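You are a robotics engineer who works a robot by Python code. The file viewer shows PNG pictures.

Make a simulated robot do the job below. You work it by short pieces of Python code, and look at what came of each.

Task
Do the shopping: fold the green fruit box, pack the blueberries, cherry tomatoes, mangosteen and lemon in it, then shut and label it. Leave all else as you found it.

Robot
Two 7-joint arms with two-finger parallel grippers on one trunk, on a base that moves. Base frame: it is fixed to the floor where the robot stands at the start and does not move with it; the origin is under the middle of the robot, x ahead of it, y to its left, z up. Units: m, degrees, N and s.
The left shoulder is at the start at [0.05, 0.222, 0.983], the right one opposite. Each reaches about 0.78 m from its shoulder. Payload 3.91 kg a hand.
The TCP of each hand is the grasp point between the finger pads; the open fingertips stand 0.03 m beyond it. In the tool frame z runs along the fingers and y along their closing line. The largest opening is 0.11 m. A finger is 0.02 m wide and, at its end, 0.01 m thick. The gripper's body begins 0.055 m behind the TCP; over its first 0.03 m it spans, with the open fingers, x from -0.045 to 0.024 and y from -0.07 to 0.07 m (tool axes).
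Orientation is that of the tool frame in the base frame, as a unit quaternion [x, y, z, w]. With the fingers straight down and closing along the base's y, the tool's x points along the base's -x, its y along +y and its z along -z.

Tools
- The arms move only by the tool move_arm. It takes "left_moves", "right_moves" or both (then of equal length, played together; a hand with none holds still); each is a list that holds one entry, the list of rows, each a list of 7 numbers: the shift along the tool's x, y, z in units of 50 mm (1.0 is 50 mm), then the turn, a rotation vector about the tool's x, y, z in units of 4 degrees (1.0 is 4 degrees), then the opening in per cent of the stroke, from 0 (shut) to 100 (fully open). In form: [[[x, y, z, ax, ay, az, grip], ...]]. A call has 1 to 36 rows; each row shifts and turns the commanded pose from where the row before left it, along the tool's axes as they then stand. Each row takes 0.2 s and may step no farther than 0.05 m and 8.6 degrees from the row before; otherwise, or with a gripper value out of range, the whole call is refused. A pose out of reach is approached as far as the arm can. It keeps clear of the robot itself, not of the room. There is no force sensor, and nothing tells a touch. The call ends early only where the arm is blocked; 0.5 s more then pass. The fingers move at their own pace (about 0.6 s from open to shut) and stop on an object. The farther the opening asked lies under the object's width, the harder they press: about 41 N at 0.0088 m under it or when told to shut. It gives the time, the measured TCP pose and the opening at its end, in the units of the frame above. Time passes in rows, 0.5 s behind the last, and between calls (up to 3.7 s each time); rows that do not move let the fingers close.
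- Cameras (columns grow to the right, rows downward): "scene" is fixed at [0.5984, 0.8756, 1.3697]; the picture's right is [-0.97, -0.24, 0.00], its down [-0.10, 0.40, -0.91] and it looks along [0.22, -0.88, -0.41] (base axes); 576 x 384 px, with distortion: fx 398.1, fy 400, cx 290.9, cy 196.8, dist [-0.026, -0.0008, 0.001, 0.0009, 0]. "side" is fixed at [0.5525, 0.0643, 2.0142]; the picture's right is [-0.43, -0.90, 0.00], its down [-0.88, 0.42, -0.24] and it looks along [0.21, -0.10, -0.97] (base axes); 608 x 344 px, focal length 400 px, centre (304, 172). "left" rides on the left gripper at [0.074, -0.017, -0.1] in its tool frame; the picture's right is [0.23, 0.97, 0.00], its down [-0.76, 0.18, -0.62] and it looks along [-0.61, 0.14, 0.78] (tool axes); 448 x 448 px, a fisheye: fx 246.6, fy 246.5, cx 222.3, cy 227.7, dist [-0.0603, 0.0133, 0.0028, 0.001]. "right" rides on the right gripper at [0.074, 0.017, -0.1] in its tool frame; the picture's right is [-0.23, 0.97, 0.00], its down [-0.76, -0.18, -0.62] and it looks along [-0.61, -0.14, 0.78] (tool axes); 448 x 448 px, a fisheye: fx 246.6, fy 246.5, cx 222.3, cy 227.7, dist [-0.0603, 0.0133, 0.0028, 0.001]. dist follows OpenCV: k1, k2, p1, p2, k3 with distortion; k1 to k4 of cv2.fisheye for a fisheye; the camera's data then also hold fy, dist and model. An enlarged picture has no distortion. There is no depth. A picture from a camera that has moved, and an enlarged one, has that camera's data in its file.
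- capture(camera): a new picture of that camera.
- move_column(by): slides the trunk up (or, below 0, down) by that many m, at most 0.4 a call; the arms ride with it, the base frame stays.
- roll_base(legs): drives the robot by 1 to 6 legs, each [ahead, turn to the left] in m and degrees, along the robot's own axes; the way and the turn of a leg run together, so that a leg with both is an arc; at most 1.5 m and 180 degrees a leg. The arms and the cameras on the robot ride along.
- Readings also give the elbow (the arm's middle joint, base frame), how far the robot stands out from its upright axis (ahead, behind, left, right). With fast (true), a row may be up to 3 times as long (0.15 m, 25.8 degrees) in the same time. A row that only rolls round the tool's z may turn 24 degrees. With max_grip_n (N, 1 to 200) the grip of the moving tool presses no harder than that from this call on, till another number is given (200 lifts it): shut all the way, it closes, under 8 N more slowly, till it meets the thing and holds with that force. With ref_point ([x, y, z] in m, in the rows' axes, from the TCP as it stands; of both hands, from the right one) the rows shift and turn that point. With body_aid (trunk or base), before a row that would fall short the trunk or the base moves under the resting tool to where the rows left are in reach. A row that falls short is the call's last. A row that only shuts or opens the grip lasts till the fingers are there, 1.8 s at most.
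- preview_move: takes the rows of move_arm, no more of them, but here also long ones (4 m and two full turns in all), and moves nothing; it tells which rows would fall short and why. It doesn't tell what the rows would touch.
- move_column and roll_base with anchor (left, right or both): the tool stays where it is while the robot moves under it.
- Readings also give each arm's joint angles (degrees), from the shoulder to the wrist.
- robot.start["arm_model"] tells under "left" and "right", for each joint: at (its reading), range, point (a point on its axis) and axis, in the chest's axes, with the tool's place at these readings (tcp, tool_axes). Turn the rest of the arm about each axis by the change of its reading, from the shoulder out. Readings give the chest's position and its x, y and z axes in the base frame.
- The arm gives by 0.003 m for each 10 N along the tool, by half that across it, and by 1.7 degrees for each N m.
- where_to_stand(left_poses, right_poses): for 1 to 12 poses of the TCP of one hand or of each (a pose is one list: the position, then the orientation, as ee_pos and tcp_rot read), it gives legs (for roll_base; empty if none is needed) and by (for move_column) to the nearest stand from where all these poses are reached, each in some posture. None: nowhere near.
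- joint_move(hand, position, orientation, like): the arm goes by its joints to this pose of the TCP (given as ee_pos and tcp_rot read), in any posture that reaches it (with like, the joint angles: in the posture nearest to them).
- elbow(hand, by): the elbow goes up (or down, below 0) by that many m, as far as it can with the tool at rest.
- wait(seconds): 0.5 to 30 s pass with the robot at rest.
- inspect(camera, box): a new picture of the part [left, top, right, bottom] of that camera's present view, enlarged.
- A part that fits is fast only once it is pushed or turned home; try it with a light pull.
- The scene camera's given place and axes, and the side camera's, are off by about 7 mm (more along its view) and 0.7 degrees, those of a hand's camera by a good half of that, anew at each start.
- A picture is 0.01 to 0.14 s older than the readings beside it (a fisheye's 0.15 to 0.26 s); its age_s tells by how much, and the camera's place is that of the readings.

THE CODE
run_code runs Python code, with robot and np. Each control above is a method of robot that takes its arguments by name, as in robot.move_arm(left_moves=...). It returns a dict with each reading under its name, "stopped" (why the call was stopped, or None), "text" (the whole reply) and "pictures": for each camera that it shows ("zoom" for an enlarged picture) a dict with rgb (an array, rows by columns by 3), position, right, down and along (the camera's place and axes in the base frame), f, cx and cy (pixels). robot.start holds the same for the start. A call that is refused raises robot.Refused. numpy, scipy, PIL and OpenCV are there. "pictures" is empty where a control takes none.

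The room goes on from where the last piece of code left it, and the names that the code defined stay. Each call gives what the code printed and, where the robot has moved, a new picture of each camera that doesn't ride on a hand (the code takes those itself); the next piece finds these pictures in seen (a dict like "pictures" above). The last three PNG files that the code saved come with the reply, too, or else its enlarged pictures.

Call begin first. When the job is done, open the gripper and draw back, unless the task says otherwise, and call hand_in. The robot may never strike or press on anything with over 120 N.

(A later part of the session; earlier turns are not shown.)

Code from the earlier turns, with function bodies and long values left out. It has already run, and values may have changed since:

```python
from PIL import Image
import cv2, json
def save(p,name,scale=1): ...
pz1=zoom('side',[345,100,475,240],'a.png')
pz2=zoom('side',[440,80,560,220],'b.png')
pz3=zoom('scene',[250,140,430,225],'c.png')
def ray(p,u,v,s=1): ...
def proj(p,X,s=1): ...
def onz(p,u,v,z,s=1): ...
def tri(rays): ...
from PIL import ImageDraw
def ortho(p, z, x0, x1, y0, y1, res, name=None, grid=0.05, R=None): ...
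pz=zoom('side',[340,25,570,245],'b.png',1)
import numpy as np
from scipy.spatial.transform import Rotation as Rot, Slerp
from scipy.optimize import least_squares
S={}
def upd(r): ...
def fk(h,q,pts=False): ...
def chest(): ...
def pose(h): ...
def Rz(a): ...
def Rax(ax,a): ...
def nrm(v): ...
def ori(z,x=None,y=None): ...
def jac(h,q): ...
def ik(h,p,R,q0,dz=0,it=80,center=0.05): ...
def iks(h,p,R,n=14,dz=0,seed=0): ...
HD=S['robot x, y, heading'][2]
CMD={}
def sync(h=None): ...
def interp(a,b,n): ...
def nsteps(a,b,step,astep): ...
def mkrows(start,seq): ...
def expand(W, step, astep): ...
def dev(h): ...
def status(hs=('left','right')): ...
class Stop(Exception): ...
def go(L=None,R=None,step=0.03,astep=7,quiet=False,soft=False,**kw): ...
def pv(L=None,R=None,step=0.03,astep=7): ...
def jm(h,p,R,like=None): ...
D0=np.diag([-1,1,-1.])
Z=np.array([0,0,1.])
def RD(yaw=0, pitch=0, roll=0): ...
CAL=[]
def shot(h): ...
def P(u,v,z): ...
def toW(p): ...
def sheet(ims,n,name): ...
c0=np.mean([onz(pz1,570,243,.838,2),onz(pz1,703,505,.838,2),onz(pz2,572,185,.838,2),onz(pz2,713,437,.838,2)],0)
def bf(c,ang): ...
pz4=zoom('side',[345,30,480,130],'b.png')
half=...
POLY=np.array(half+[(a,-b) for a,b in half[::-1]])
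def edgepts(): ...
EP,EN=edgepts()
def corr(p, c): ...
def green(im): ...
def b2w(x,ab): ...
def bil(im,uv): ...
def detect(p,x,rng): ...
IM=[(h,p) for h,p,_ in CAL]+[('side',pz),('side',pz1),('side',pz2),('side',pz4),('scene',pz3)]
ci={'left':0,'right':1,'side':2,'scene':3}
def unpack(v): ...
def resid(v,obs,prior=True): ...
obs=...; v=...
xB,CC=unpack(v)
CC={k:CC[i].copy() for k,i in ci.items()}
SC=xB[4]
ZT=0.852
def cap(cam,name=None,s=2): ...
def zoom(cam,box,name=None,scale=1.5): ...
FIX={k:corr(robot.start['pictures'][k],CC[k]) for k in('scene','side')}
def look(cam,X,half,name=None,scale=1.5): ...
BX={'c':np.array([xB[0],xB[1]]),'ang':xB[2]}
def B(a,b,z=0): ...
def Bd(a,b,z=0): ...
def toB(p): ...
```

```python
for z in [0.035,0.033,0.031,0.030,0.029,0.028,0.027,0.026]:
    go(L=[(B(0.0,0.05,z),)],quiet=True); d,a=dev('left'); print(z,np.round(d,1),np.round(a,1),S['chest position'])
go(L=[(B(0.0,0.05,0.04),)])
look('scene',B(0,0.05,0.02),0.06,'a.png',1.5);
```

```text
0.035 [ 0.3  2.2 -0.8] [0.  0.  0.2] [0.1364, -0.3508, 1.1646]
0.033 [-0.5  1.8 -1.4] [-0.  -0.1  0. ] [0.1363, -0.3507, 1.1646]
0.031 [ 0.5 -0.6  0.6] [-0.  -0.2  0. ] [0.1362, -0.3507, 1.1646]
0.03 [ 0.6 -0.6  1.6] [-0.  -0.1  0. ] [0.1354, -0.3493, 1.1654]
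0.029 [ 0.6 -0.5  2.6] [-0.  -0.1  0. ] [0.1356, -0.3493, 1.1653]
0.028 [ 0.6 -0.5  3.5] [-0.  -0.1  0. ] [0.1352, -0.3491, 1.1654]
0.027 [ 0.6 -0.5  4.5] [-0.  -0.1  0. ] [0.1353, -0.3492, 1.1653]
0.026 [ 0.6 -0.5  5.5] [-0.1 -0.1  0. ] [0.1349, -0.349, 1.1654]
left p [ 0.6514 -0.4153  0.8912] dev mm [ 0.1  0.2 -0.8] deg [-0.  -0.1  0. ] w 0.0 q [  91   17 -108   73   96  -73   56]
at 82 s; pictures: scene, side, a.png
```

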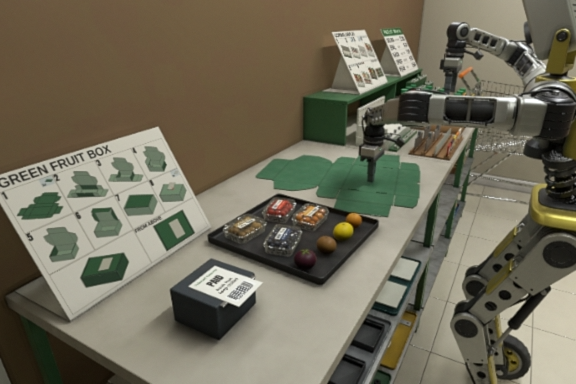

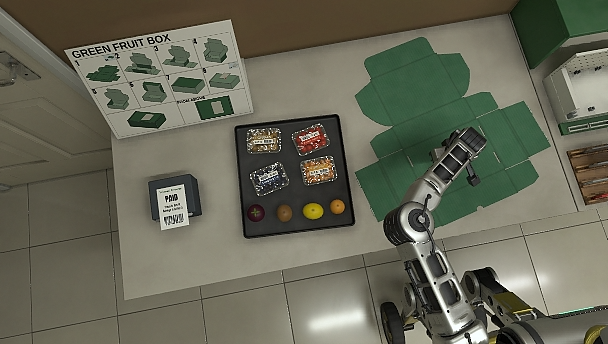

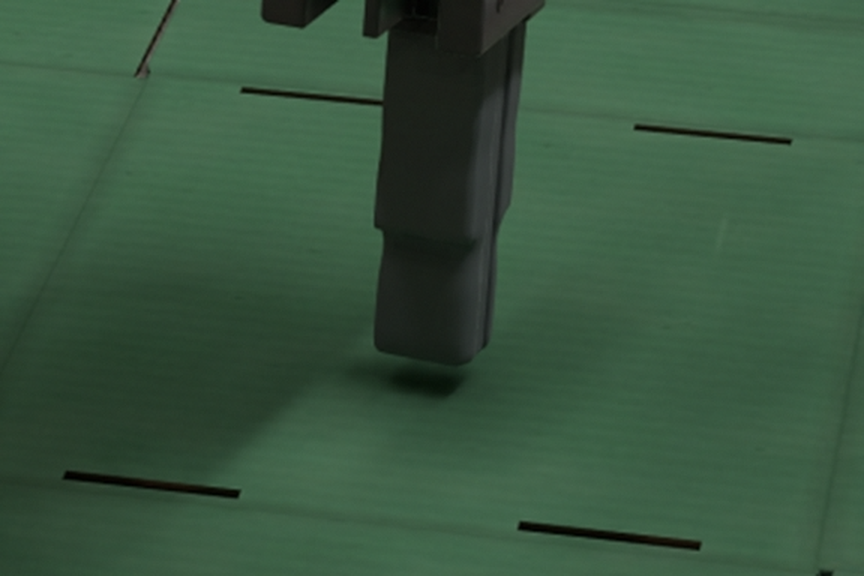

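```python
ZT=0.853; TIP=0.030
def RB(yaw=0,pitch=0,roll=0):
    # in the box frame; pitch>0: fingers point to +a; roll>0: fingers point to +b
    return Rz(BX['ang'])@Rax([0,1,0],-pitch)@Rax([1,0,0],roll)@Rz(yaw)@D0
def tcp(pt,R,off): # TCP place so that tool point off lies at pt
    return np.array(pt)-R@np.array(off)
A0=0.088*SC; B0=0.131*SC; HW=0.079*SC
print(A0,B0,HW)
go(L=[(B(0.0,0.07,0.06),RB(-90),100),(B(0.0,0.07,0.036),)],quiet=True)
go(L=[(B(0.0,0.07,0.027),)],step=0.005)
Rr=RB(90,3); print(Rr.T@Bd(1,0))
pad=np.array([0,0.055,0.03])
pv(R=[(tcp(B(-0.175,-0.07,0.12),Rr,pad),Rr),(tcp(B(-0.175,-0.07,0.01),Rr,pad),Rr)])
go(R=[(tcp(B(-0.175,-0.07,0.12),Rr,pad),Rr),(tcp(B(-0.175,-0.07,0.01),Rr,pad),Rr)])
look('scene',B(-0.1,-0.05,0.06),0.13,'a.png',1.5);cap('right','b.png',1.5);
```

```text
0.08652642383181915 0.12880638093145808 0.0776771304853831
left p [ 0.6523 -0.3944  0.8843] dev mm [0.2 1.1 4.3] deg [-0.1  0.1  0.1] w 0.1096 q [  88   20 -106   76   92  -73  -22]
[-0.     -0.9986  0.0523]
PV every row is in reach
right p [ 0.5253 -0.532   0.8958] dev mm [ 0.5 -1.6 -0. ] deg [-0.   0.  -0.2] w 0.1102 q [  92   26 -108  102   85  -71  -26]
at 90 s; pictures: scene, side, a.png, b.png
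```

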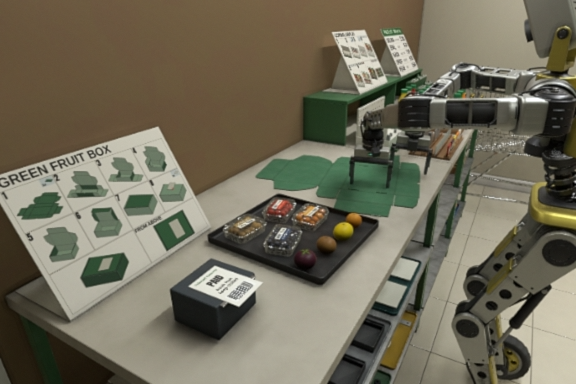

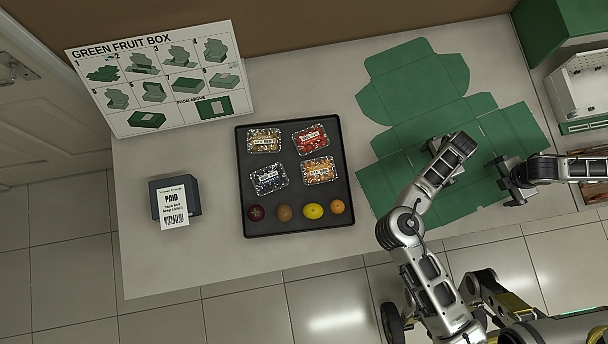

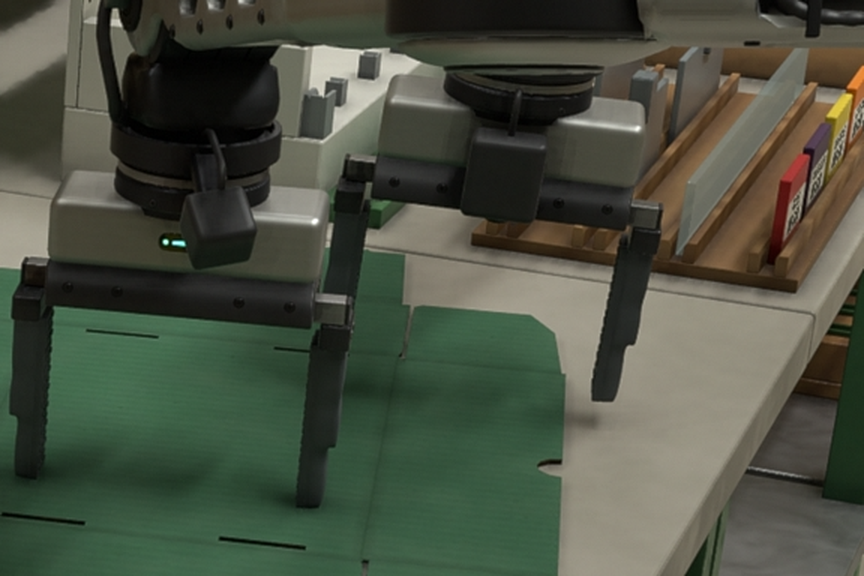

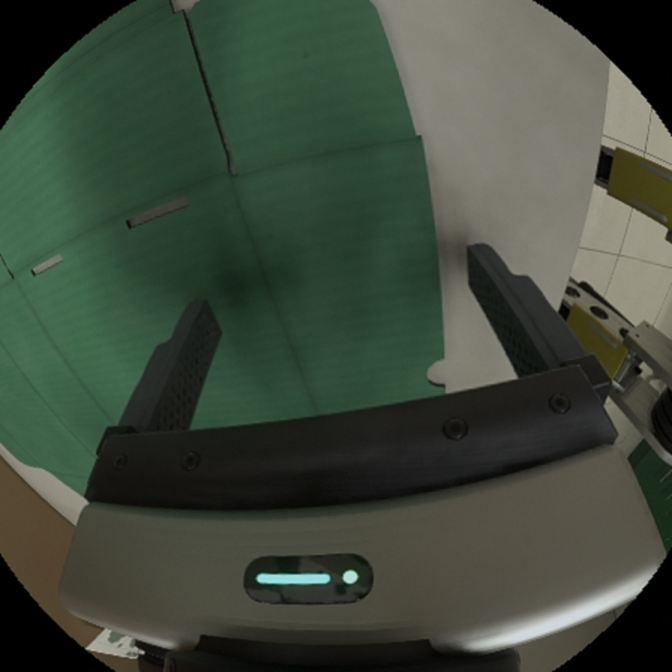

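```python
def devB(h): return np.round(Rz(BX['ang']).T@dev(h)[0],1)
for z in [0.001,-0.001,-0.002,-0.003]:
    go(R=[(tcp(B(-0.170,-0.07,z),Rr,pad),Rr)],quiet=True); print('z',z,devB('right'))
for a in [-0.167,-0.165,-0.164,-0.163,-0.162]:
    go(R=[(tcp(B(a,-0.07,-0.003),Rr,pad),Rr)],quiet=True); print('a',a,devB('right'),devB('left'))
look('scene',B(-0.16,-0.07,0.01),0.04,'a.png',1.5);
```

```text
z 0.001 [1.2 0.1 0.2]
z -0.001 [1.  0.4 1.7]
z -0.002 [ 0.8  0.9 -0.4]
z -0.003 [0.7 0.9 0.3]
a -0.167 [-0.6  0.1 -0.4] [0.1 1.  4.3]
a -0.165 [0.1 0.4 0.4] [0.1 1.  4.3]
a -0.164 [-0.7 -0.2  0.8] [0.1 1.  4.3]
a -0.163 [-1.6 -0.2  0.7] [0.1 1.  4.3]
a -0.162 [-2.5 -0.   0.4] [0.3 1.1 4.3]
at 94 s; pictures: scene, side, a.png
```

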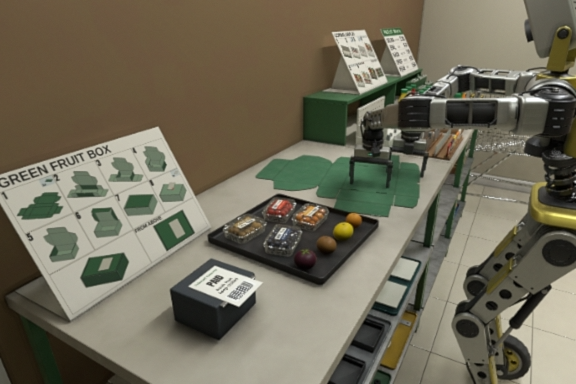

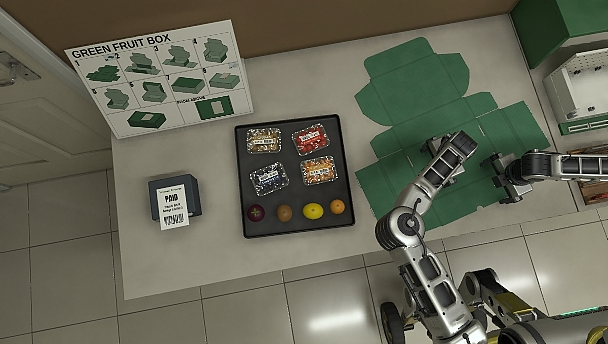

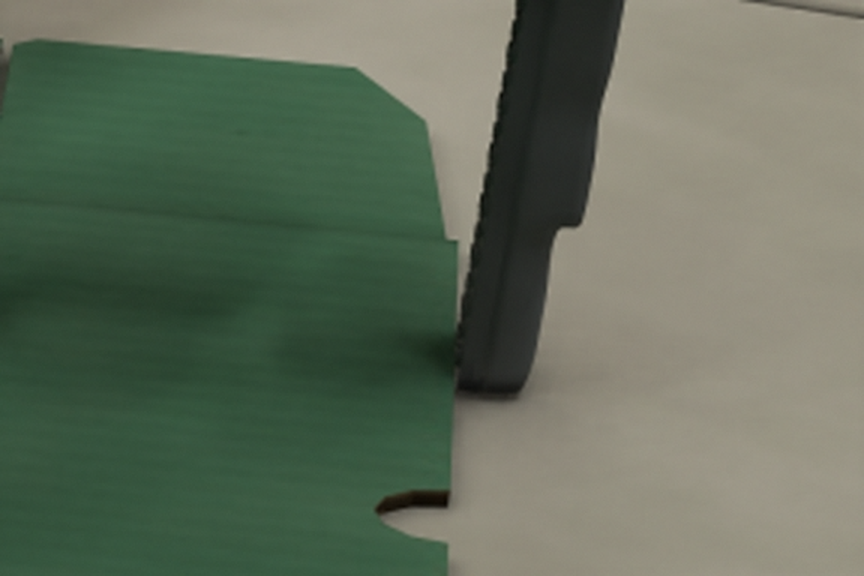

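```python
def arcF(phi,r=0.0755,dz=-0.003,b=-0.07):
    t=np.radians(phi); return B(-A0-r*np.cos(t),b,r*np.sin(t)+dz)
go(R=[(tcp(arcF(f),Rr,pad),Rr) for f in np.arange(2,26,2)]); print(devB('right'),devB('left'))
look('scene',B(-0.13,-0.05,0.03),0.08,'a.png',1.5);cap('right','b.png',1.5);
```

```text
right p [ 0.545  -0.5311  0.913 ] dev mm [ 0.7  0.1 -0.5] deg [ 0.1 -0.  -0.1] w 0.1102 q [  93   24 -107   97   88  -72  -30]
[ 0.7  0.1 -0.5] [1.4 1.1 2.3]
at 97 s; pictures: scene, side, a.png, b.png
```

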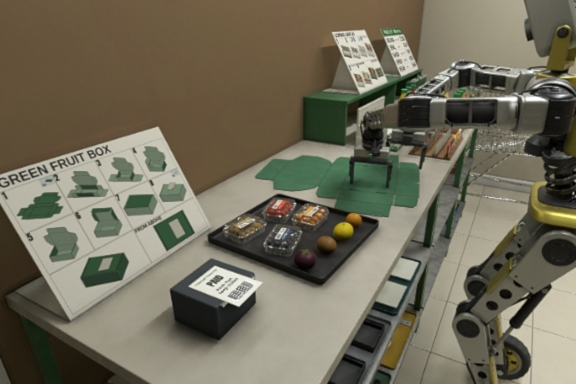

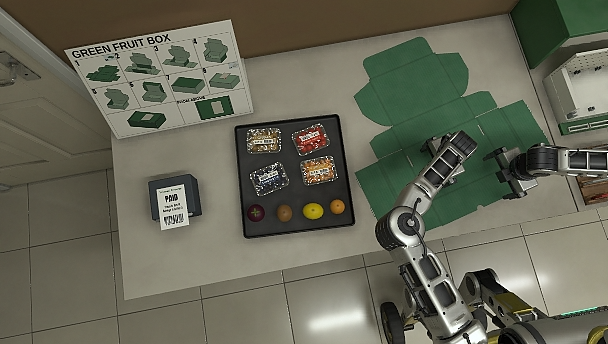

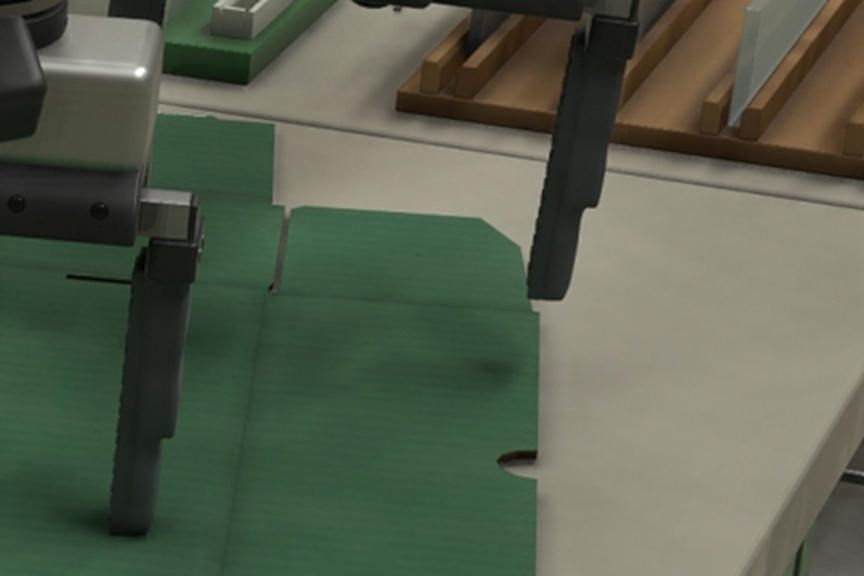

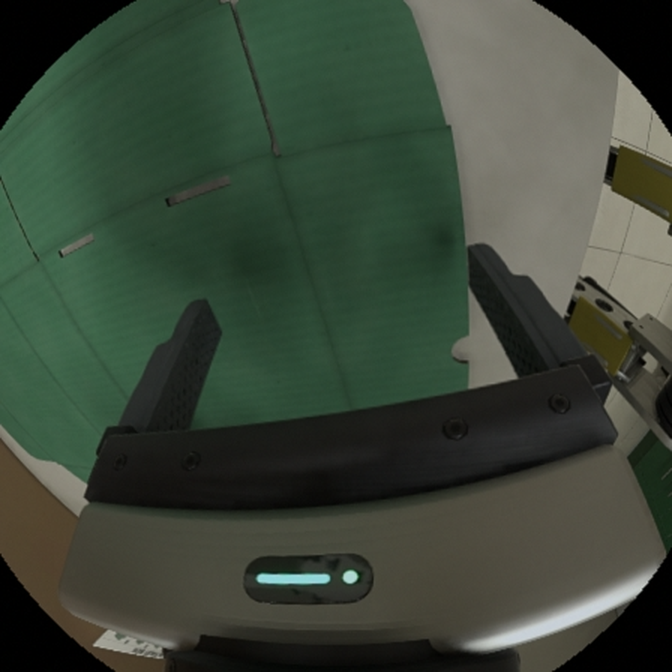

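```python
go(R=[(tcp(B(-0.172,-0.07,0.02),Rr,pad),Rr),(tcp(B(-0.172,-0.07,-0.001),Rr,pad),Rr)],quiet=True)
for z in [-0.003,-0.004,-0.005,-0.006]:
    go(R=[(tcp(B(-0.168,-0.07,z),Rr,pad),Rr)],quiet=True); print('z',z,devB('right'))
for a in [-0.165,-0.163,-0.1615]:
    go(R=[(tcp(B(a,-0.07,-0.005),Rr,pad),Rr)],quiet=True); print('a',a,devB('right'),devB('left'))
ims=[]
def crop(p,X,w,h):
    u,v=proj(p,X)[0]; H,W=p['rgb'].shape[:2]; u=int(np.clip(u-w/2,0,W-w)); v=int(np.clip(v-h/2,0,H-h)); return p['rgb'][v:v+h,u:u+w]
for z in [-0.003,-0.001,0.001,0.003,0.005,0.008]:
    go(R=[(tcp(B(-0.1615+0.5*(z+0.003)**2/0.0777,-0.07,z),Rr,pad),Rr)],quiet=True); print('z',z,devB('right'),devB('left'))
    ims.append(cv2.resize(crop(look('scene',B(-0.16,-0.05,0.005),0.035),B(-0.16,-0.05,0.005),200,200),(400,400)))
sheet(ims,3,'a.png')
```

```text
z -0.003 [ 0.  -0.3  1.4]
z -0.004 [ 0.1 -0.3  2.2]
z -0.005 [ 0.2 -0.1  3. ]
z -0.006 [ 0.3 -0.1  3.9]
a -0.165 [ 0.1 -0.8  1.5] [1.3 1.  2.3]
a -0.163 [-2.   1.   1.5] [1.3 1.  2.3]
a -0.1615 [-1.5  1.2  1.2] [1.3 1.  2.3]
z -0.003 [ 0.3  0.6 -0. ] [1.3 1.  2.3]
z -0.001 [-0.5  0.3 -1.4] [1.4 0.9 2.3]
z 0.001 [ 0.1  0.9 -0.8] [1.5 0.8 2.3]
z 0.003 [ 0.8 -0.3 -1.3] [1.6 0.9 2.3]
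z 0.005 [ 1.8 -0.1 -2. ] [1.6 0.9 2.3]
z 0.008 [0.4 1.3 0.8] [1.6 0.9 2.3]
at 104 s; pictures: scene, side, a.png
```

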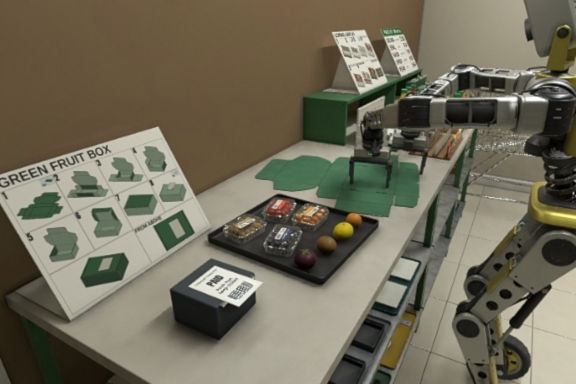

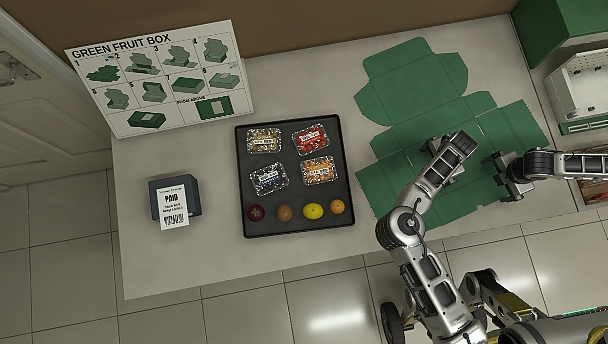

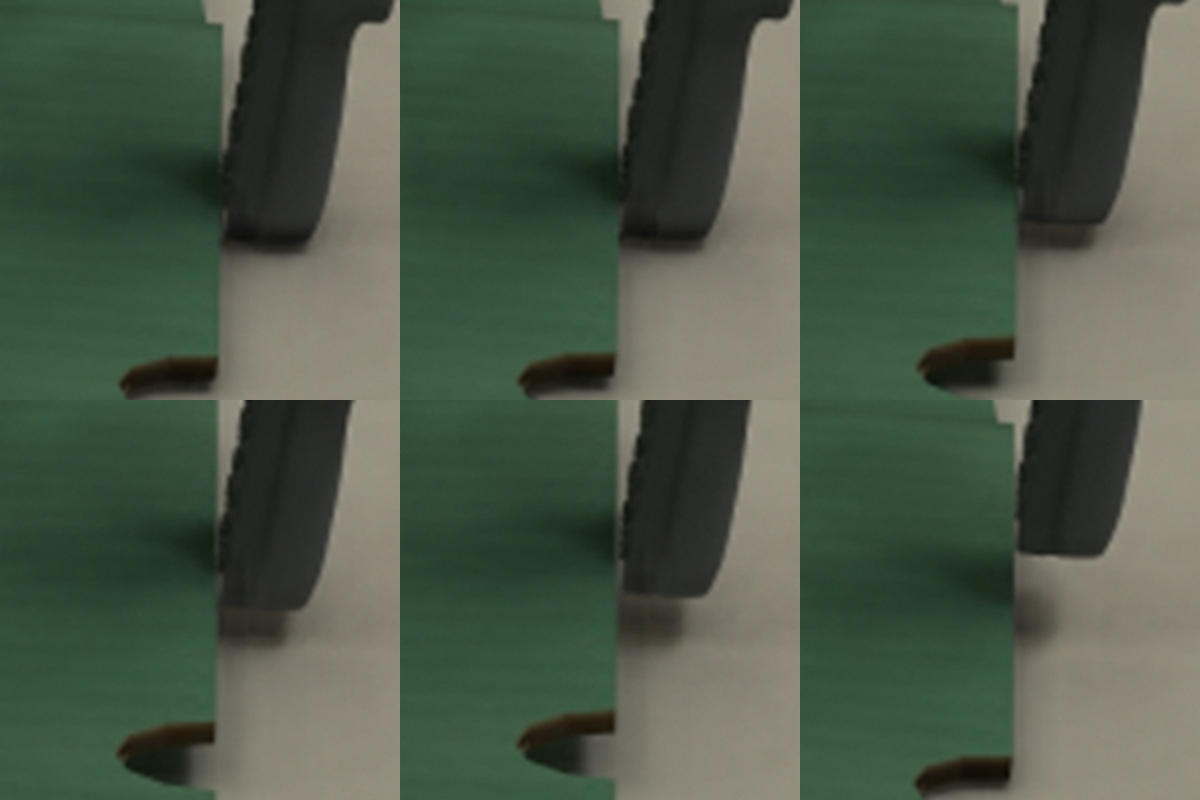

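```python
lib4 = r'''
def sp(L): return np.array([(a*SC,b*SC,0) for a,b in L])
PAN={}  # name:(parent, hinge point, axis, polygon)
PAN['base']=(None,None,None,sp([(-.088,-.131),(-.088,.131),(.088,.131),(.088,-.131)]))
PAN['F']=('base',sp([(-.088,0)])[0],np.array([0,1.,0]),sp([(-.088,-.128),(-.167,-.128),(-.167,-.011),(-.156,0),(-.167,.011),(-.167,.128),(-.088,.128)]))
PAN['K']=('base',sp([(.088,0)])[0],np.array([0,-1.,0]),sp([(.088,-.128),(.1675,-.128),(.1675,.128),(.088,.128)]))
PAN['lid']=('K',sp([(.1675,0)])[0],np.array([0,-1.,0]),sp([(.1675,-.12),(.34,-.12),(.34,.12),(.1675,.12)]))
PAN['T']=('lid',sp([(.3395,0)])[0],np.array([0,-1.,0]),sp([(.34,.1148),(.392,.1148),(.403,.111),(.411,.103),(.4135,.093),(.4135,-.093),(.411,-.103),(.403,-.111),(.392,-.1148),(.34,-.1148)]))
for n,s in(('L',1),('R',-1)):
    ax=np.array([s,0,0.])
    PAN['eF'+n]=('F',sp([(0,.128*s)])[0],ax,sp([(-a,b*s) for a,b in[(.092,.128),(.165,.128),(.161,.187),(.149,.212),(.092,.212)]]))
    PAN['eK'+n]=('K',sp([(0,.128*s)])[0],ax,sp([(a,b*s) for a,b in[(.092,.128),(.165,.128),(.161,.187),(.149,.212),(.092,.212)]]))
    PAN['S'+n]=('base',sp([(0,.131*s)])[0],ax,sp([(-.0885,.131*s),(-.0885,.2105*s),(.0885,.2105*s),(.0885,.131*s)]))
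    PAN['P'+n]=('S'+n,sp([(0,.2105*s)])[0],ax,sp([(-.0855,.2105*s),(-.0855,.2175*s),(.0855,.2175*s),(.0855,.2105*s)]))
    PAN['I'+n]=('P'+n,sp([(0,.2175*s)])[0],ax,sp([(-.0855,.2175*s),(-.082,.295*s),(.082,.295*s),(.0855,.2175*s)]))
    PAN['W'+n]=('lid',sp([(0,.1195*s)])[0],ax,sp([(a,b*s) for a,b in[(.171,.1195),(.178,.143),(.19,.157),(.205,.169),(.224,.181),(.243,.1895),(.309,.1895),(.3335,.1195)]]))
ANG={k:0. for k in PAN if k!='base'}
def frame(n,ang):
    par,h,ax,_=PAN[n]
    if par is None: return np.eye(3),np.zeros(3)
    R,t=frame(par,ang); Ri=Rax(ax,ang[n]); return R@Ri,t+R@(h-Ri@h)
def pw(n,pts,ang=None):
    R,t=frame(n,ang or ANG); q=np.atleast_2d(pts)@R.T+t
    return q@Rz(BX['ang']).T+np.r_[BX['c'],ZT]
def overlay(p,name,s=1.5,ang=None,only=None,extra=None):
    im=Image.fromarray(p['rgb']); im=im.resize((int(im.width*s),int(im.height*s)),Image.LANCZOS); d=ImageDraw.Draw(im,'RGBA')
    for n in (only or PAN):
        V=pw(n,PAN[n][3],ang)
        for i in range(len(V)):
            Q=V[i]+np.linspace(0,1,9)[:,None]*(V[(i+1)%len(V)]-V[i])
            if ((Q-p['position'])@p['along']).min()<0.01: continue
            d.line([tuple(x) for x in proj(p,Q,s)],fill=(255,60,60,170),width=1)
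    if extra is not None:
        for u,v in proj(p,np.array(extra),s): d.ellipse([u-2,v-2,u+2,v+2],fill=(0,255,255,255))
    if name: im.save(name)
    return np.array(im)
def fitpts(obs,free,s=1.5,pose_free=True,apply=True):
    # obs: (picture, panel, (a,b) on the unscaled drawing, (u,v))
    c0,a0=BX['c'].copy(),BX['ang']
    def f(x):
        ang=dict(ANG); ang.update({k:x[3+i] for i,k in enumerate(free)})
        if pose_free: BX['c']=x[:2].copy();BX['ang']=x[2]
        r=[proj(p,pw(n,sp([ab]),ang),s)[0]-uv for p,n,ab,uv in obs]
        return np.r_[np.concatenate(r),(x[:2]-c0)*10,(x[2]-a0)*0.02]
    x=least_squares(f,np.r_[c0,a0,[ANG[k] for k in free]],x_scale=np.r_[.01,.01,1,np.ones(len(free))]).x
    print('res',np.round(f(x)[:-3],1)); print('centre',np.round(toW(B(0,0)),4),'ang rel',round(BX['ang']-HD,2),{k:round(x[3+i],1) for i,k in enumerate(free)})
    if apply: ANG.update({k:x[3+i] for i,k in enumerate(free)})
    else: BX['c'],BX['ang']=c0,a0
def fitflat(ps,sel=None,rngs=(0.02,0.01,0.005)):
    x=np.r_[BX['c'],BX['ang'],0.852,SC]
    for rng in rngs:
        obs=[]
        for p in ps:
            idx,uv=detect(p,x,rng)
            if sel is not None and len(idx):
                k=sel(EP[idx]); idx,uv=idx[k],uv[k]
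            obs.append((idx,uv))
        def f(y):
            xx=np.r_[y,x[3:]];out=[]
            for p,(idx,uv) in zip(ps,obs):
                if len(idx)==0: continue
                n=EN[idx]; t=np.c_[n[:,1],-n[:,0]]; a=proj(p,b2w(xx,EP[idx])); d=proj(p,b2w(xx,EP[idx]+t*0.001))-a; d/=np.linalg.norm(d,axis=1)[:,None]
                e=uv-a; out.append(e[:,0]*d[:,1]-e[:,1]*d[:,0])
            return np.concatenate(out)
        x[:3]=least_squares(f,x[:3],loss='soft_l1',x_scale=[.01,.01,1]).x
    BX['c']=x[:2].copy();BX['ang']=x[2]
    print('fit n',[len(o[0]) for o in obs],'rms',round(float(np.sqrt(np.mean(f(x[:3])**2))),2),'centre',np.round(toW(B(0,0)),4),'ang rel',round(BX['ang']-HD,2))
'''
exec(lib4)
fitflat([zoom('side',[340,25,570,245])])
# right hand: both tips on the base, then drag with both
go(R=[(CMD['right'][0]+Z*0.02,),(B(0,-0.09,0.05),RB(90)),(B(0,-0.09,0.033),)],quiet=True)
go(L=[(CMD['left'][0]-Z*0.001,)],R=[(B(0,-0.09,0.0265),)]); print(devB('left'),devB('right'))
def carry(c1,a1,hs=('left','right'),n=12,step=0.012):
    c0=np.r_[BX['c'],0];a0=BX['ang'];c1=np.r_[c1[:2],0];W={}
    for h in hs:
        p,R=CMD[h]; W[h]=[(c0+(c1-c0)*t+Rz((a1-a0)*t)@(p-c0),Rz((a1-a0)*t)@R) for t in np.arange(1,n+1)/n]
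    go(L=W.get('left'),R=W.get('right'),step=step); BX['c']=c1[:2].copy();BX['ang']=a1
carry(P(0.47,0.015,0),HD+6)
pp=zoom('side',[340,40,570,260]); overlay(pp,'a.png');
```

```text
fit n [168] rms 0.19 centre [0.5318 0.0264 0.853 ] ang rel 13.78
left p [ 0.6535 -0.3948  0.8822] dev mm [1.4 0.7 3.2] deg [-0.1  0.1  0.3] w 0.1095 q [  87   20 -106   74   92  -73  -22]
right p [ 0.6503 -0.5545  0.8832] dev mm [0.8 0.4 3.7] deg [ 0.2 -0.  -0.1] w 0.1102 q [  84   10 -102   56   93  -76  -57]
[1.4 0.7 3.2] [0.8 0.4 3.7]
left p [ 0.6003 -0.3902  0.8822] dev mm [1.4 0.7 3.2] deg [0.  0.  0.3] w 0.1097 q [  87   24 -107   89   88  -72  -18]
right p [ 0.5765 -0.5483  0.8826] dev mm [1.8 0.2 3.1] deg [ 0.3 -0.2  0.3] w 0.1097 q [  86   21 -105   83   88  -73  -33]
at 109 s; pictures: scene, side, a.png
```

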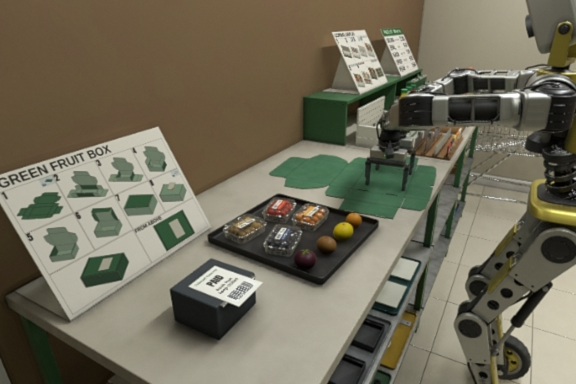

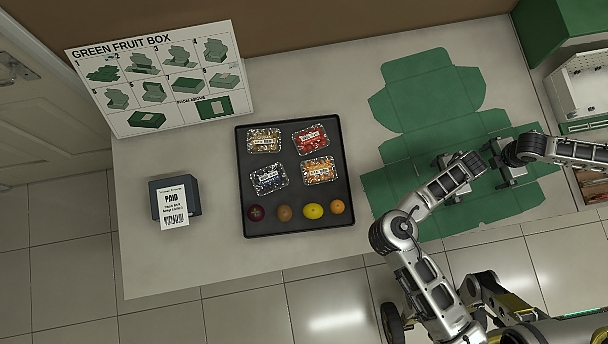

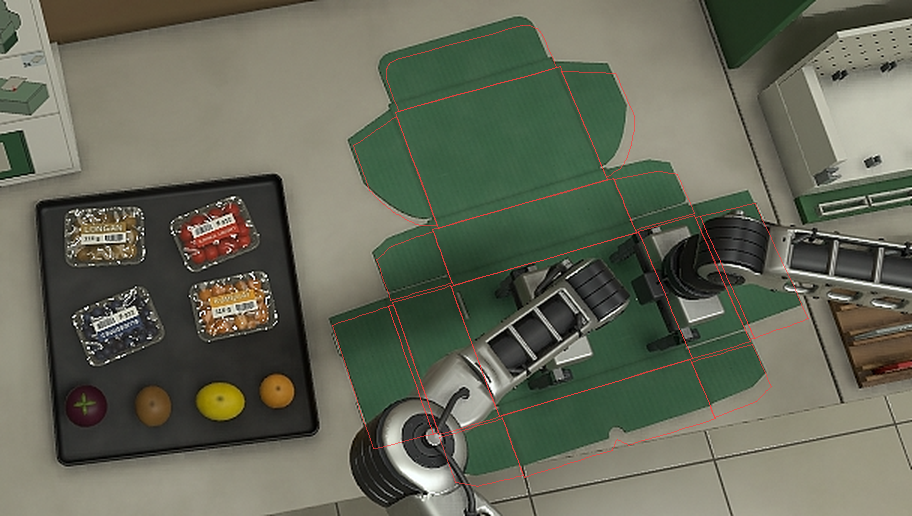

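```python
fitflat([pp])
carry(P(0.40,0.01,0),HD-0.7,n=14)
pp=zoom('side',[340,50,570,270]); fitflat([pp]); overlay(pp,'a.png');
```

```text
fit n [190] rms 0.19 centre [0.4855 0.0169 0.853 ] ang rel 6.91
left p [ 0.5243 -0.3758  0.8822] dev mm [ 0.3 -1.   3.2] deg [ 0.1 -0.1  0.2] w 0.1098 q [  88   28 -109  108   82  -71  -11]
right p [ 0.4811 -0.5285  0.8823] dev mm [ 2.  -0.7  2.8] deg [ 0.2 -0.1  0.1] w 0.1093 q [  86   29 -108  108   81  -73   -7]
fit n [187] rms 0.3 centre [0.4056 0.0073 0.853 ] ang rel -2.16
at 113 s; pictures: scene, side, a.png
```

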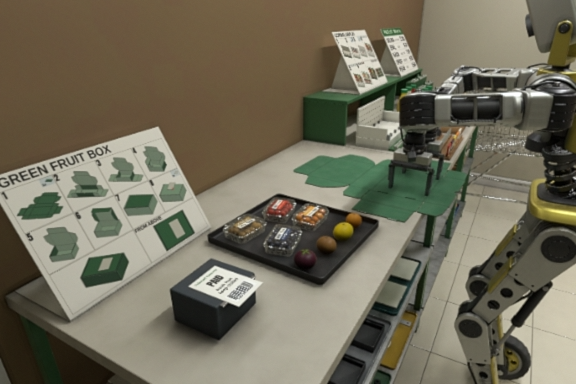

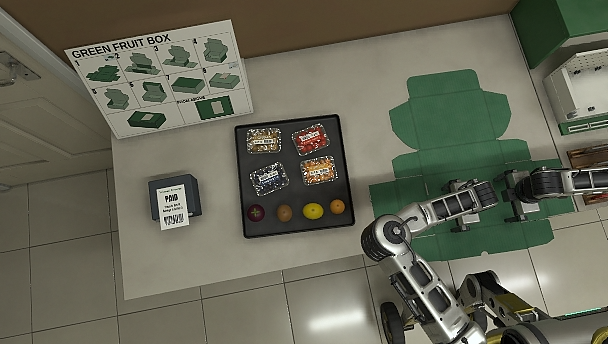

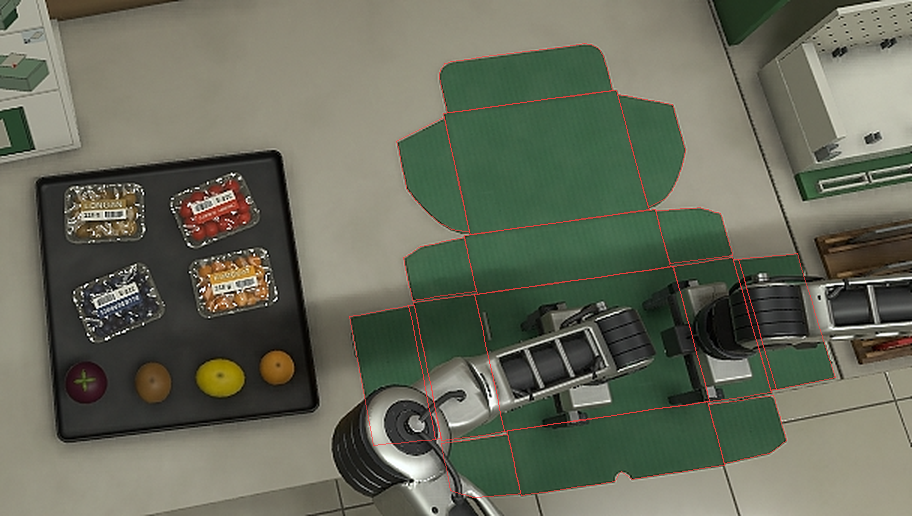

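```python
print(toB(CMD['left'][0]),toB(CMD['right'][0]))
go(L=[(CMD['left'][0]+Z*0.012,),(B(0.025,0.07,0.04),RB(-90),60)],quiet=True)
go(L=[(B(0.025,0.07,0.025),)],step=0.008)
Rr=RB(90,20); zt=Rr[:,2]
def edgeF(phi,b=-0.07,r=HW):
    t=np.radians(phi); return B(-A0-r*np.cos(t),b,r*np.sin(t)-0.002)
st=edgeF(0)+0.022*zt
path=[(CMD['right'][0]+Z*0.04,),(tcp(st+Bd(-0.02,0,0.05),Rr,pad),Rr,100),(tcp(st+Bd(-0.02,0,0),Rr,pad),Rr),(tcp(st+Bd(-0.003,0,0),Rr,pad),Rr)]
pv(R=path); go(R=path)
go(R=[(tcp(edgeF(f,r=HW-0.002)+0.022*zt,Rr,pad),Rr) for f in np.arange(0,61,5)]); print(devB('left'),devB('right'))
ANG['F']=60
overlay(look('scene',B(-0.1,0,0.04),0.12),'a.png');overlay(cap('right'),'b.png');
```

```text
[-0.0236  0.0715  0.026 ] [-0.0204 -0.0879  0.0265]
left p [ 0.5692 -0.389   0.8834] dev mm [-0.7  1.8  5.4] deg [ 0.   0.  -0.2] w 0.0655 q [  87   25 -107   96   85  -72  -20]
PV every row is in reach
right p [ 0.3892 -0.4822  0.8768] dev mm [-2.  -0.8 -0.5] deg [-0.  -0.   0.2] w 0.1098 q [  86   19 -118  134   49  -84   36]
right p [ 0.4294 -0.4943  0.9421] dev mm [-2.7 -0.  -0.8] deg [0.1 0.7 0.5] w 0.1098 q [  95   25 -108  133   64  -82   24]
[ 2.3 -0.4  5. ] [-2.5 -0.8 -0.8]
at 120 s; pictures: scene, side, a.png, b.png
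```

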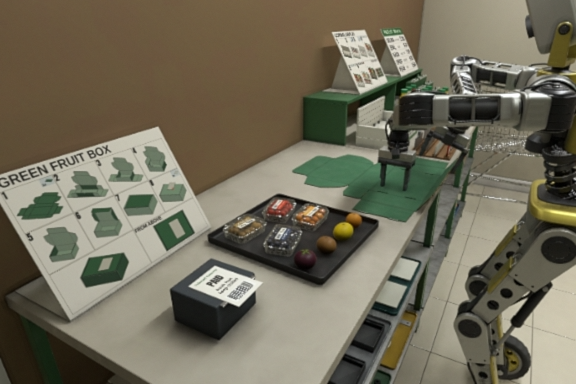

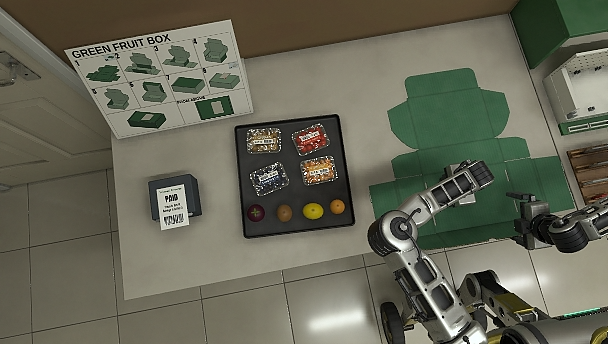

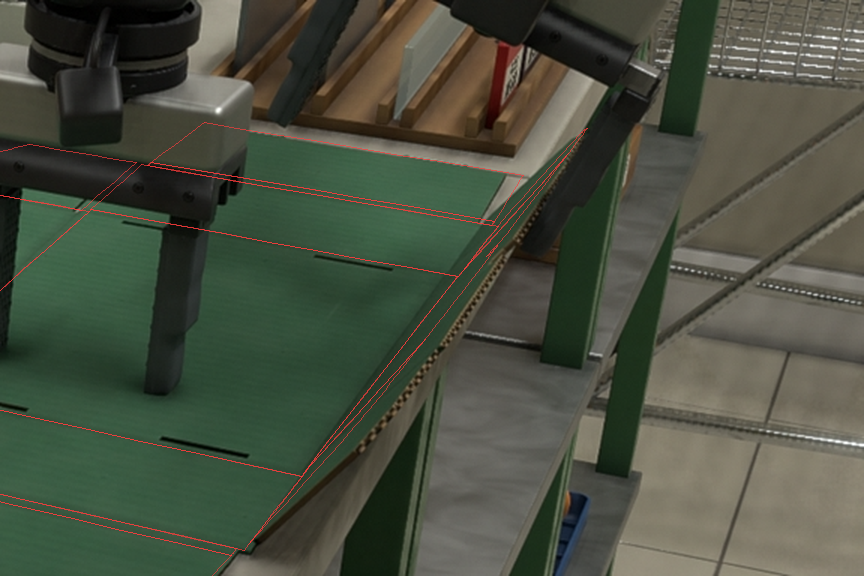

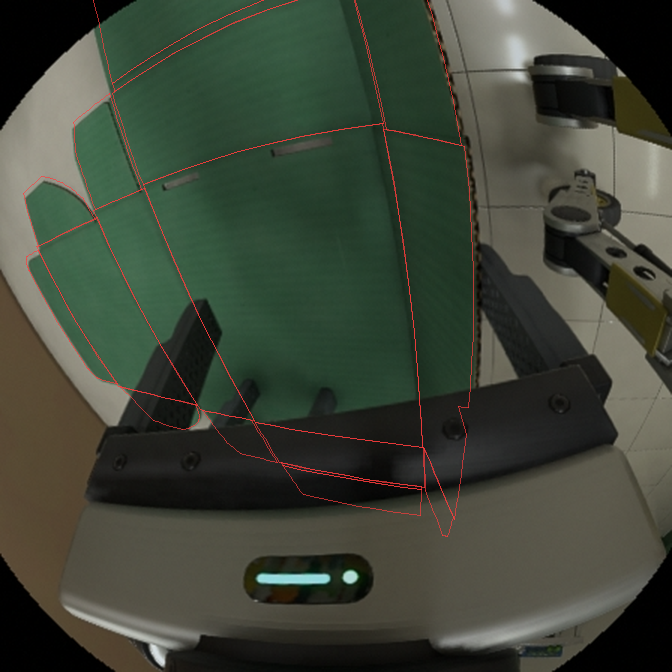

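```python
go(R=[(tcp(edgeF(f,r=HW+0.006)+0.022*zt,Rr,pad),Rr) for f in (50,40,30,20,10,0)]); print(devB('left'),devB('right'))
pp=zoom('side',[340,50,570,270]); fitflat([pp],sel=lambda E:E[:,0]>-0.088)
p1=look('scene',B(-0.1,0.05,0.04),0.12);overlay(p1,'a.png');p2=cap('right');overlay(p2,'b.png');
```

```text
right p [ 0.3879 -0.4802  0.876 ] dev mm [-0.4  0.3 -1.3] deg [ 0.2 -0.1  0.1] w 0.1098 q [  86   19 -118  134   49  -84   36]
[ 2.1 -0.3  5. ] [-0.5  0.2 -1.3]
fit n [138] rms 0.32 centre [0.4091 0.0058 0.853 ] ang rel -1.07
at 121 s; pictures: scene, side, a.png, b.png
```

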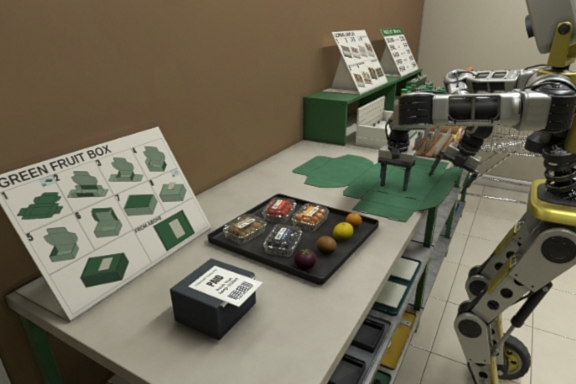

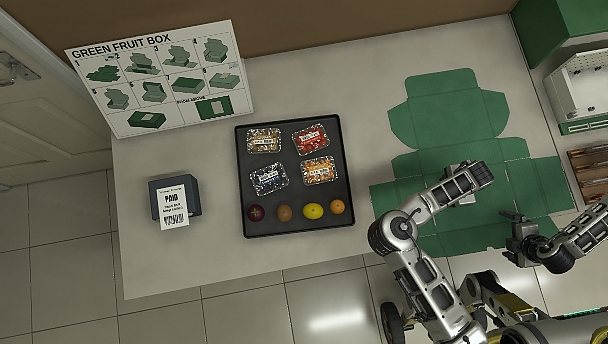

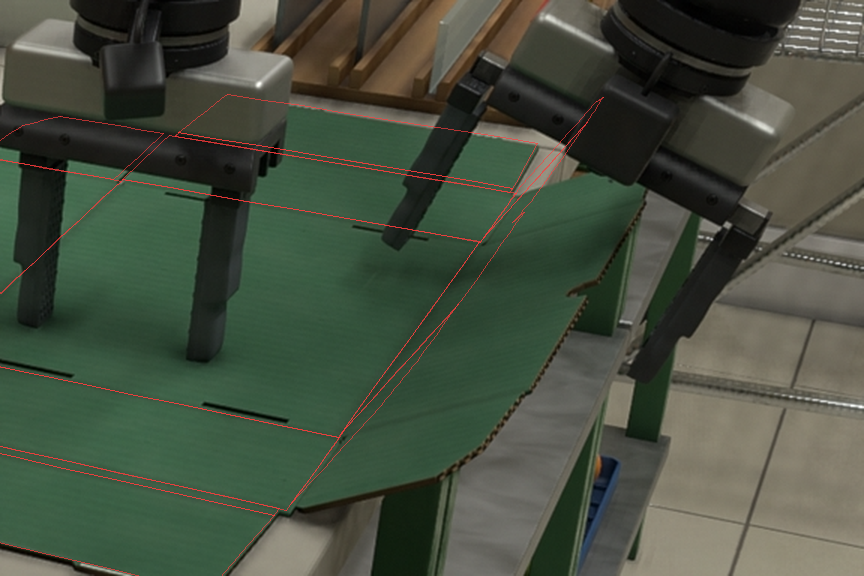

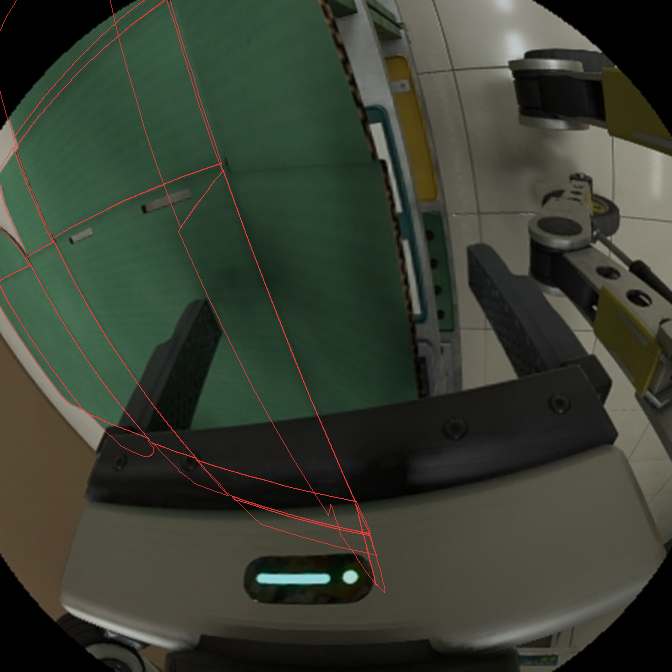

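```python
fitpts([(p1,'F',(-.167,.128),(527,392))],['F'],pose_free=False)
def polF(phi,r,b=-0.05,t=0.002):
    a=np.radians(phi); return B(-A0-r*np.cos(a)-t*np.sin(a),b,r*np.sin(a)-t*np.cos(a))
path=[(tcp(edgeF(f,b=-0.06,r=HW+0.003)+0.022*zt,Rr,pad),Rr) for f in (10,20)]
path+=[(tcp(edgeF(f,b=-0.06,r=HW)+0.022*zt,Rr,pad),Rr) for f in np.arange(30,71,10)]
path+=[(tcp(polF(f,0.06,-0.06),RB(90,20-(f-70)/55*15),pad),RB(90,20-(f-70)/55*15)) for f in np.arange(80,126,5)]
go(R=path); print(devB('left'),devB('right'))
ANG['F']=125
p1=look('scene',B(-0.07,0.05,0.04),0.12);overlay(p1,'a.png')
robot.wait(seconds=1)
go(R=[(tcp(polF(f,0.06,-0.06),RB(90,10),pad),RB(90,10)) for f in (115,100,85,70)]+[(tcp(B(-0.15,-0.06,0.05),RB(90,10),pad),)])
ANG['F']=90
p2=look('scene',B(-0.07,0.05,0.04),0.12);overlay(p2,'b.png');
```

```text
res [ 2.9 -1.1]
centre [0.4091 0.0058 0.853 ] ang rel -1.07 {'F': np.float64(26.9)}
right p [ 0.5088 -0.5094  0.9382] dev mm [-0.8  0.1  0.2] deg [0.1 0.6 0.3] w 0.1098 q [  92   25 -104  107   84  -77   -6]
[ 2.2 -1.6  4.2] [-0.8 -0.1  0.2]
right p [ 0.4137 -0.4797  0.9416] dev mm [-0.5  1.8 -0.5] deg [-0.  -0.2 -0.1] w 0.1098 q [  95   24 -107  130   74  -79   20]
at 128 s; pictures: scene, side, a.png, b.png
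```

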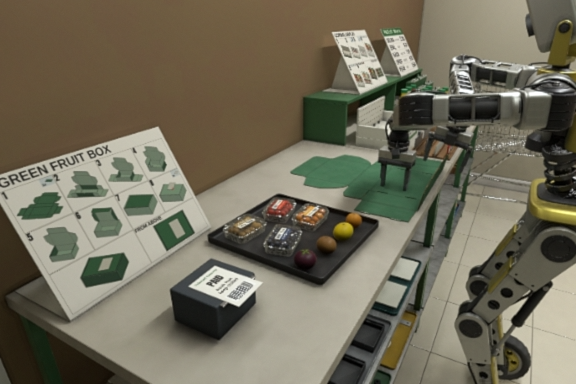

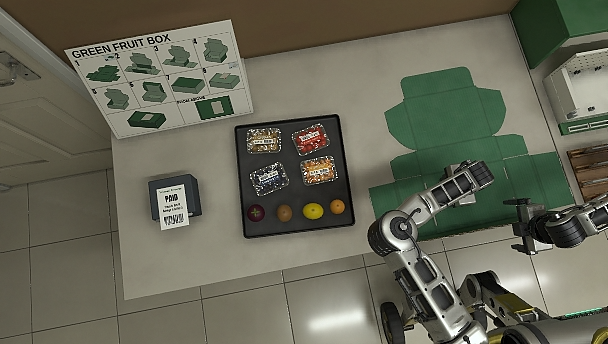

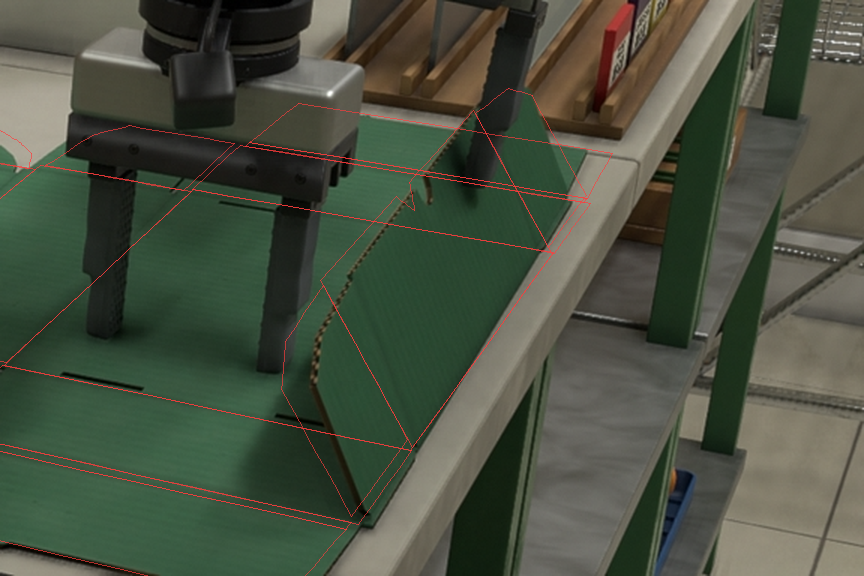

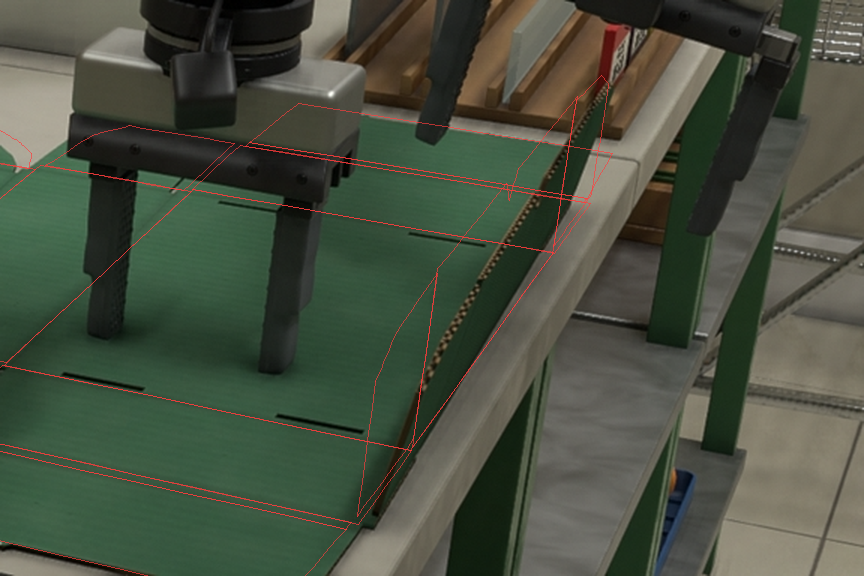

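```python
pp=zoom('side',[340,50,570,270]); fitflat([pp],sel=lambda E:E[:,0]>-0.07)
fitpts([(p1,'F',(-.167,.128),(349,276)),(p1,'F',(-.167,-.128),(473,111))],['F'],pose_free=False)
fitpts([(p2,'F',(-.167,.128),(478,279)),(p2,'F',(-.167,-.128),(587,106))],['F'],pose_free=False)
overlay(look('scene',B(-0.07,0.05,0.04),0.12),'a.png'); overlay(cap('right'),'b.png');
```

```text
fit n [128] rms 0.32 centre [0.4128 0.0051 0.853 ] ang rel 1.02
res [ -5.2  -3.6   0.7 -11.5]
centre [0.4128 0.0051 0.853 ] ang rel 1.02 {'F': np.float64(118.8)}
res [-0.1 -4.   4.  -7.5]
centre [0.4128 0.0051 0.853 ] ang rel 1.02 {'F': np.float64(79.8)}
at 128 s; pictures: a.png, b.png
```

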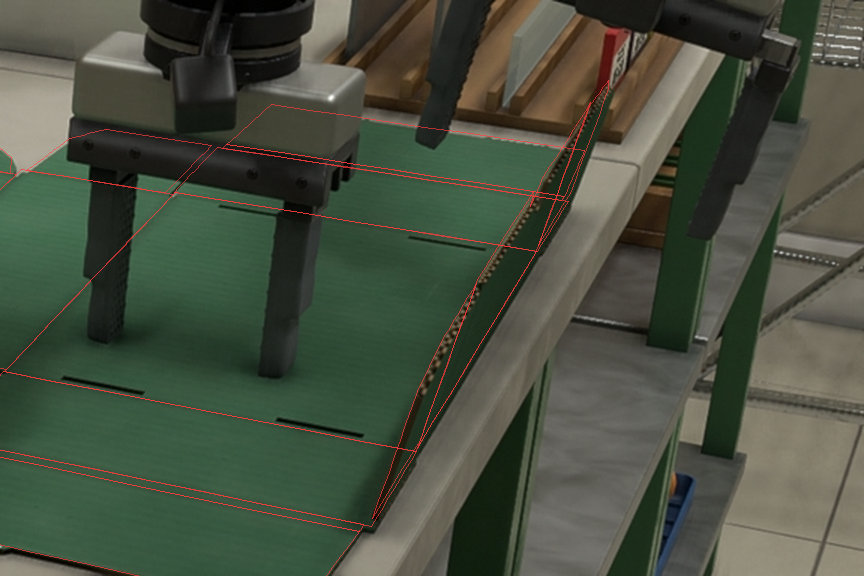

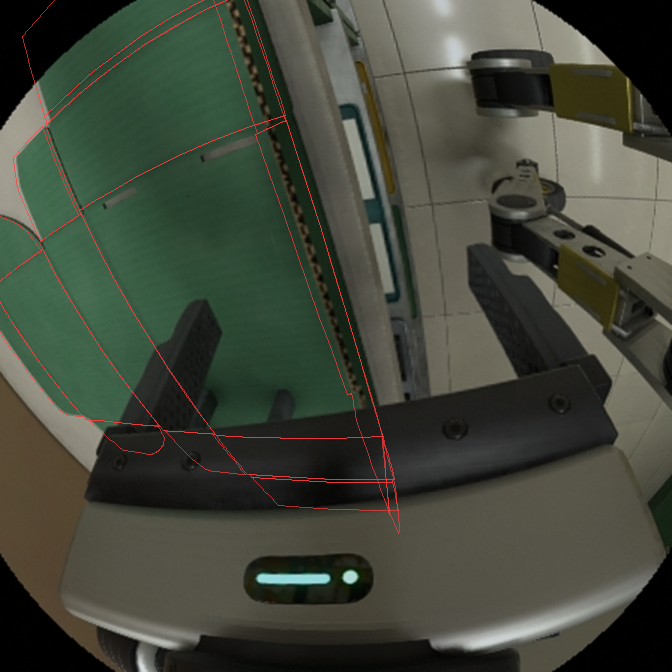

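```python
go(L=[(CMD['left'][0]+Z*0.012,),(B(0.036,0.06,0.04),RB(-90),65)],quiet=True)
go(L=[(B(0.036,0.06,0.024),)],step=0.008)
R5=RB(90,5)
go(R=[(tcp(polF(f,0.062,-0.055,0.003),R5,pad),R5) for f in (75,85,95,105,112,119,125,130,132)]); print(devB('left'),devB('right'))
ANG['F']=131
p1=look('scene',B(-0.07,0.05,0.04),0.12);overlay(p1,'a.png')
go(R=[(tcp(polF(f,0.062,-0.055,0.003),R5,pad),R5) for f in (115,100,85,70)]+[(tcp(B(-0.13,-0.055,0.10),R5,pad),)])
pp=zoom('side',[340,50,570,270]); fitflat([pp],sel=lambda E:E[:,0]>-0.07)
ANG['F']=88
p2=look('scene',B(-0.07,0.05,0.04),0.12);overlay(p2,'b.png');
```

```text
left p [ 0.5795 -0.4044  0.8831] dev mm [-1.6  0.4  6.1] deg [0.  0.  0.1] w 0.0714 q [  86   22 -106   91   86  -72  -19]
right p [ 0.5216 -0.5074  0.9365] dev mm [-1.   1.2  0.7] deg [0.3 0.3 0.1] w 0.1098 q [  92   24 -104  104   84  -76  -10]
[-1.5 -0.1  6.1] [-1.3  0.9  0.7]
right p [ 0.4418 -0.4881  0.9879] dev mm [-0.6  0.1  0.2] deg [ 0.2 -0.3  0.1] w 0.1098 q [  99   27 -100  123   88  -81    5]
fit n [129] rms 0.31 centre [0.4128 0.0051 0.853 ] ang rel 1.02
at 133 s; pictures: scene, side, a.png, b.png
```

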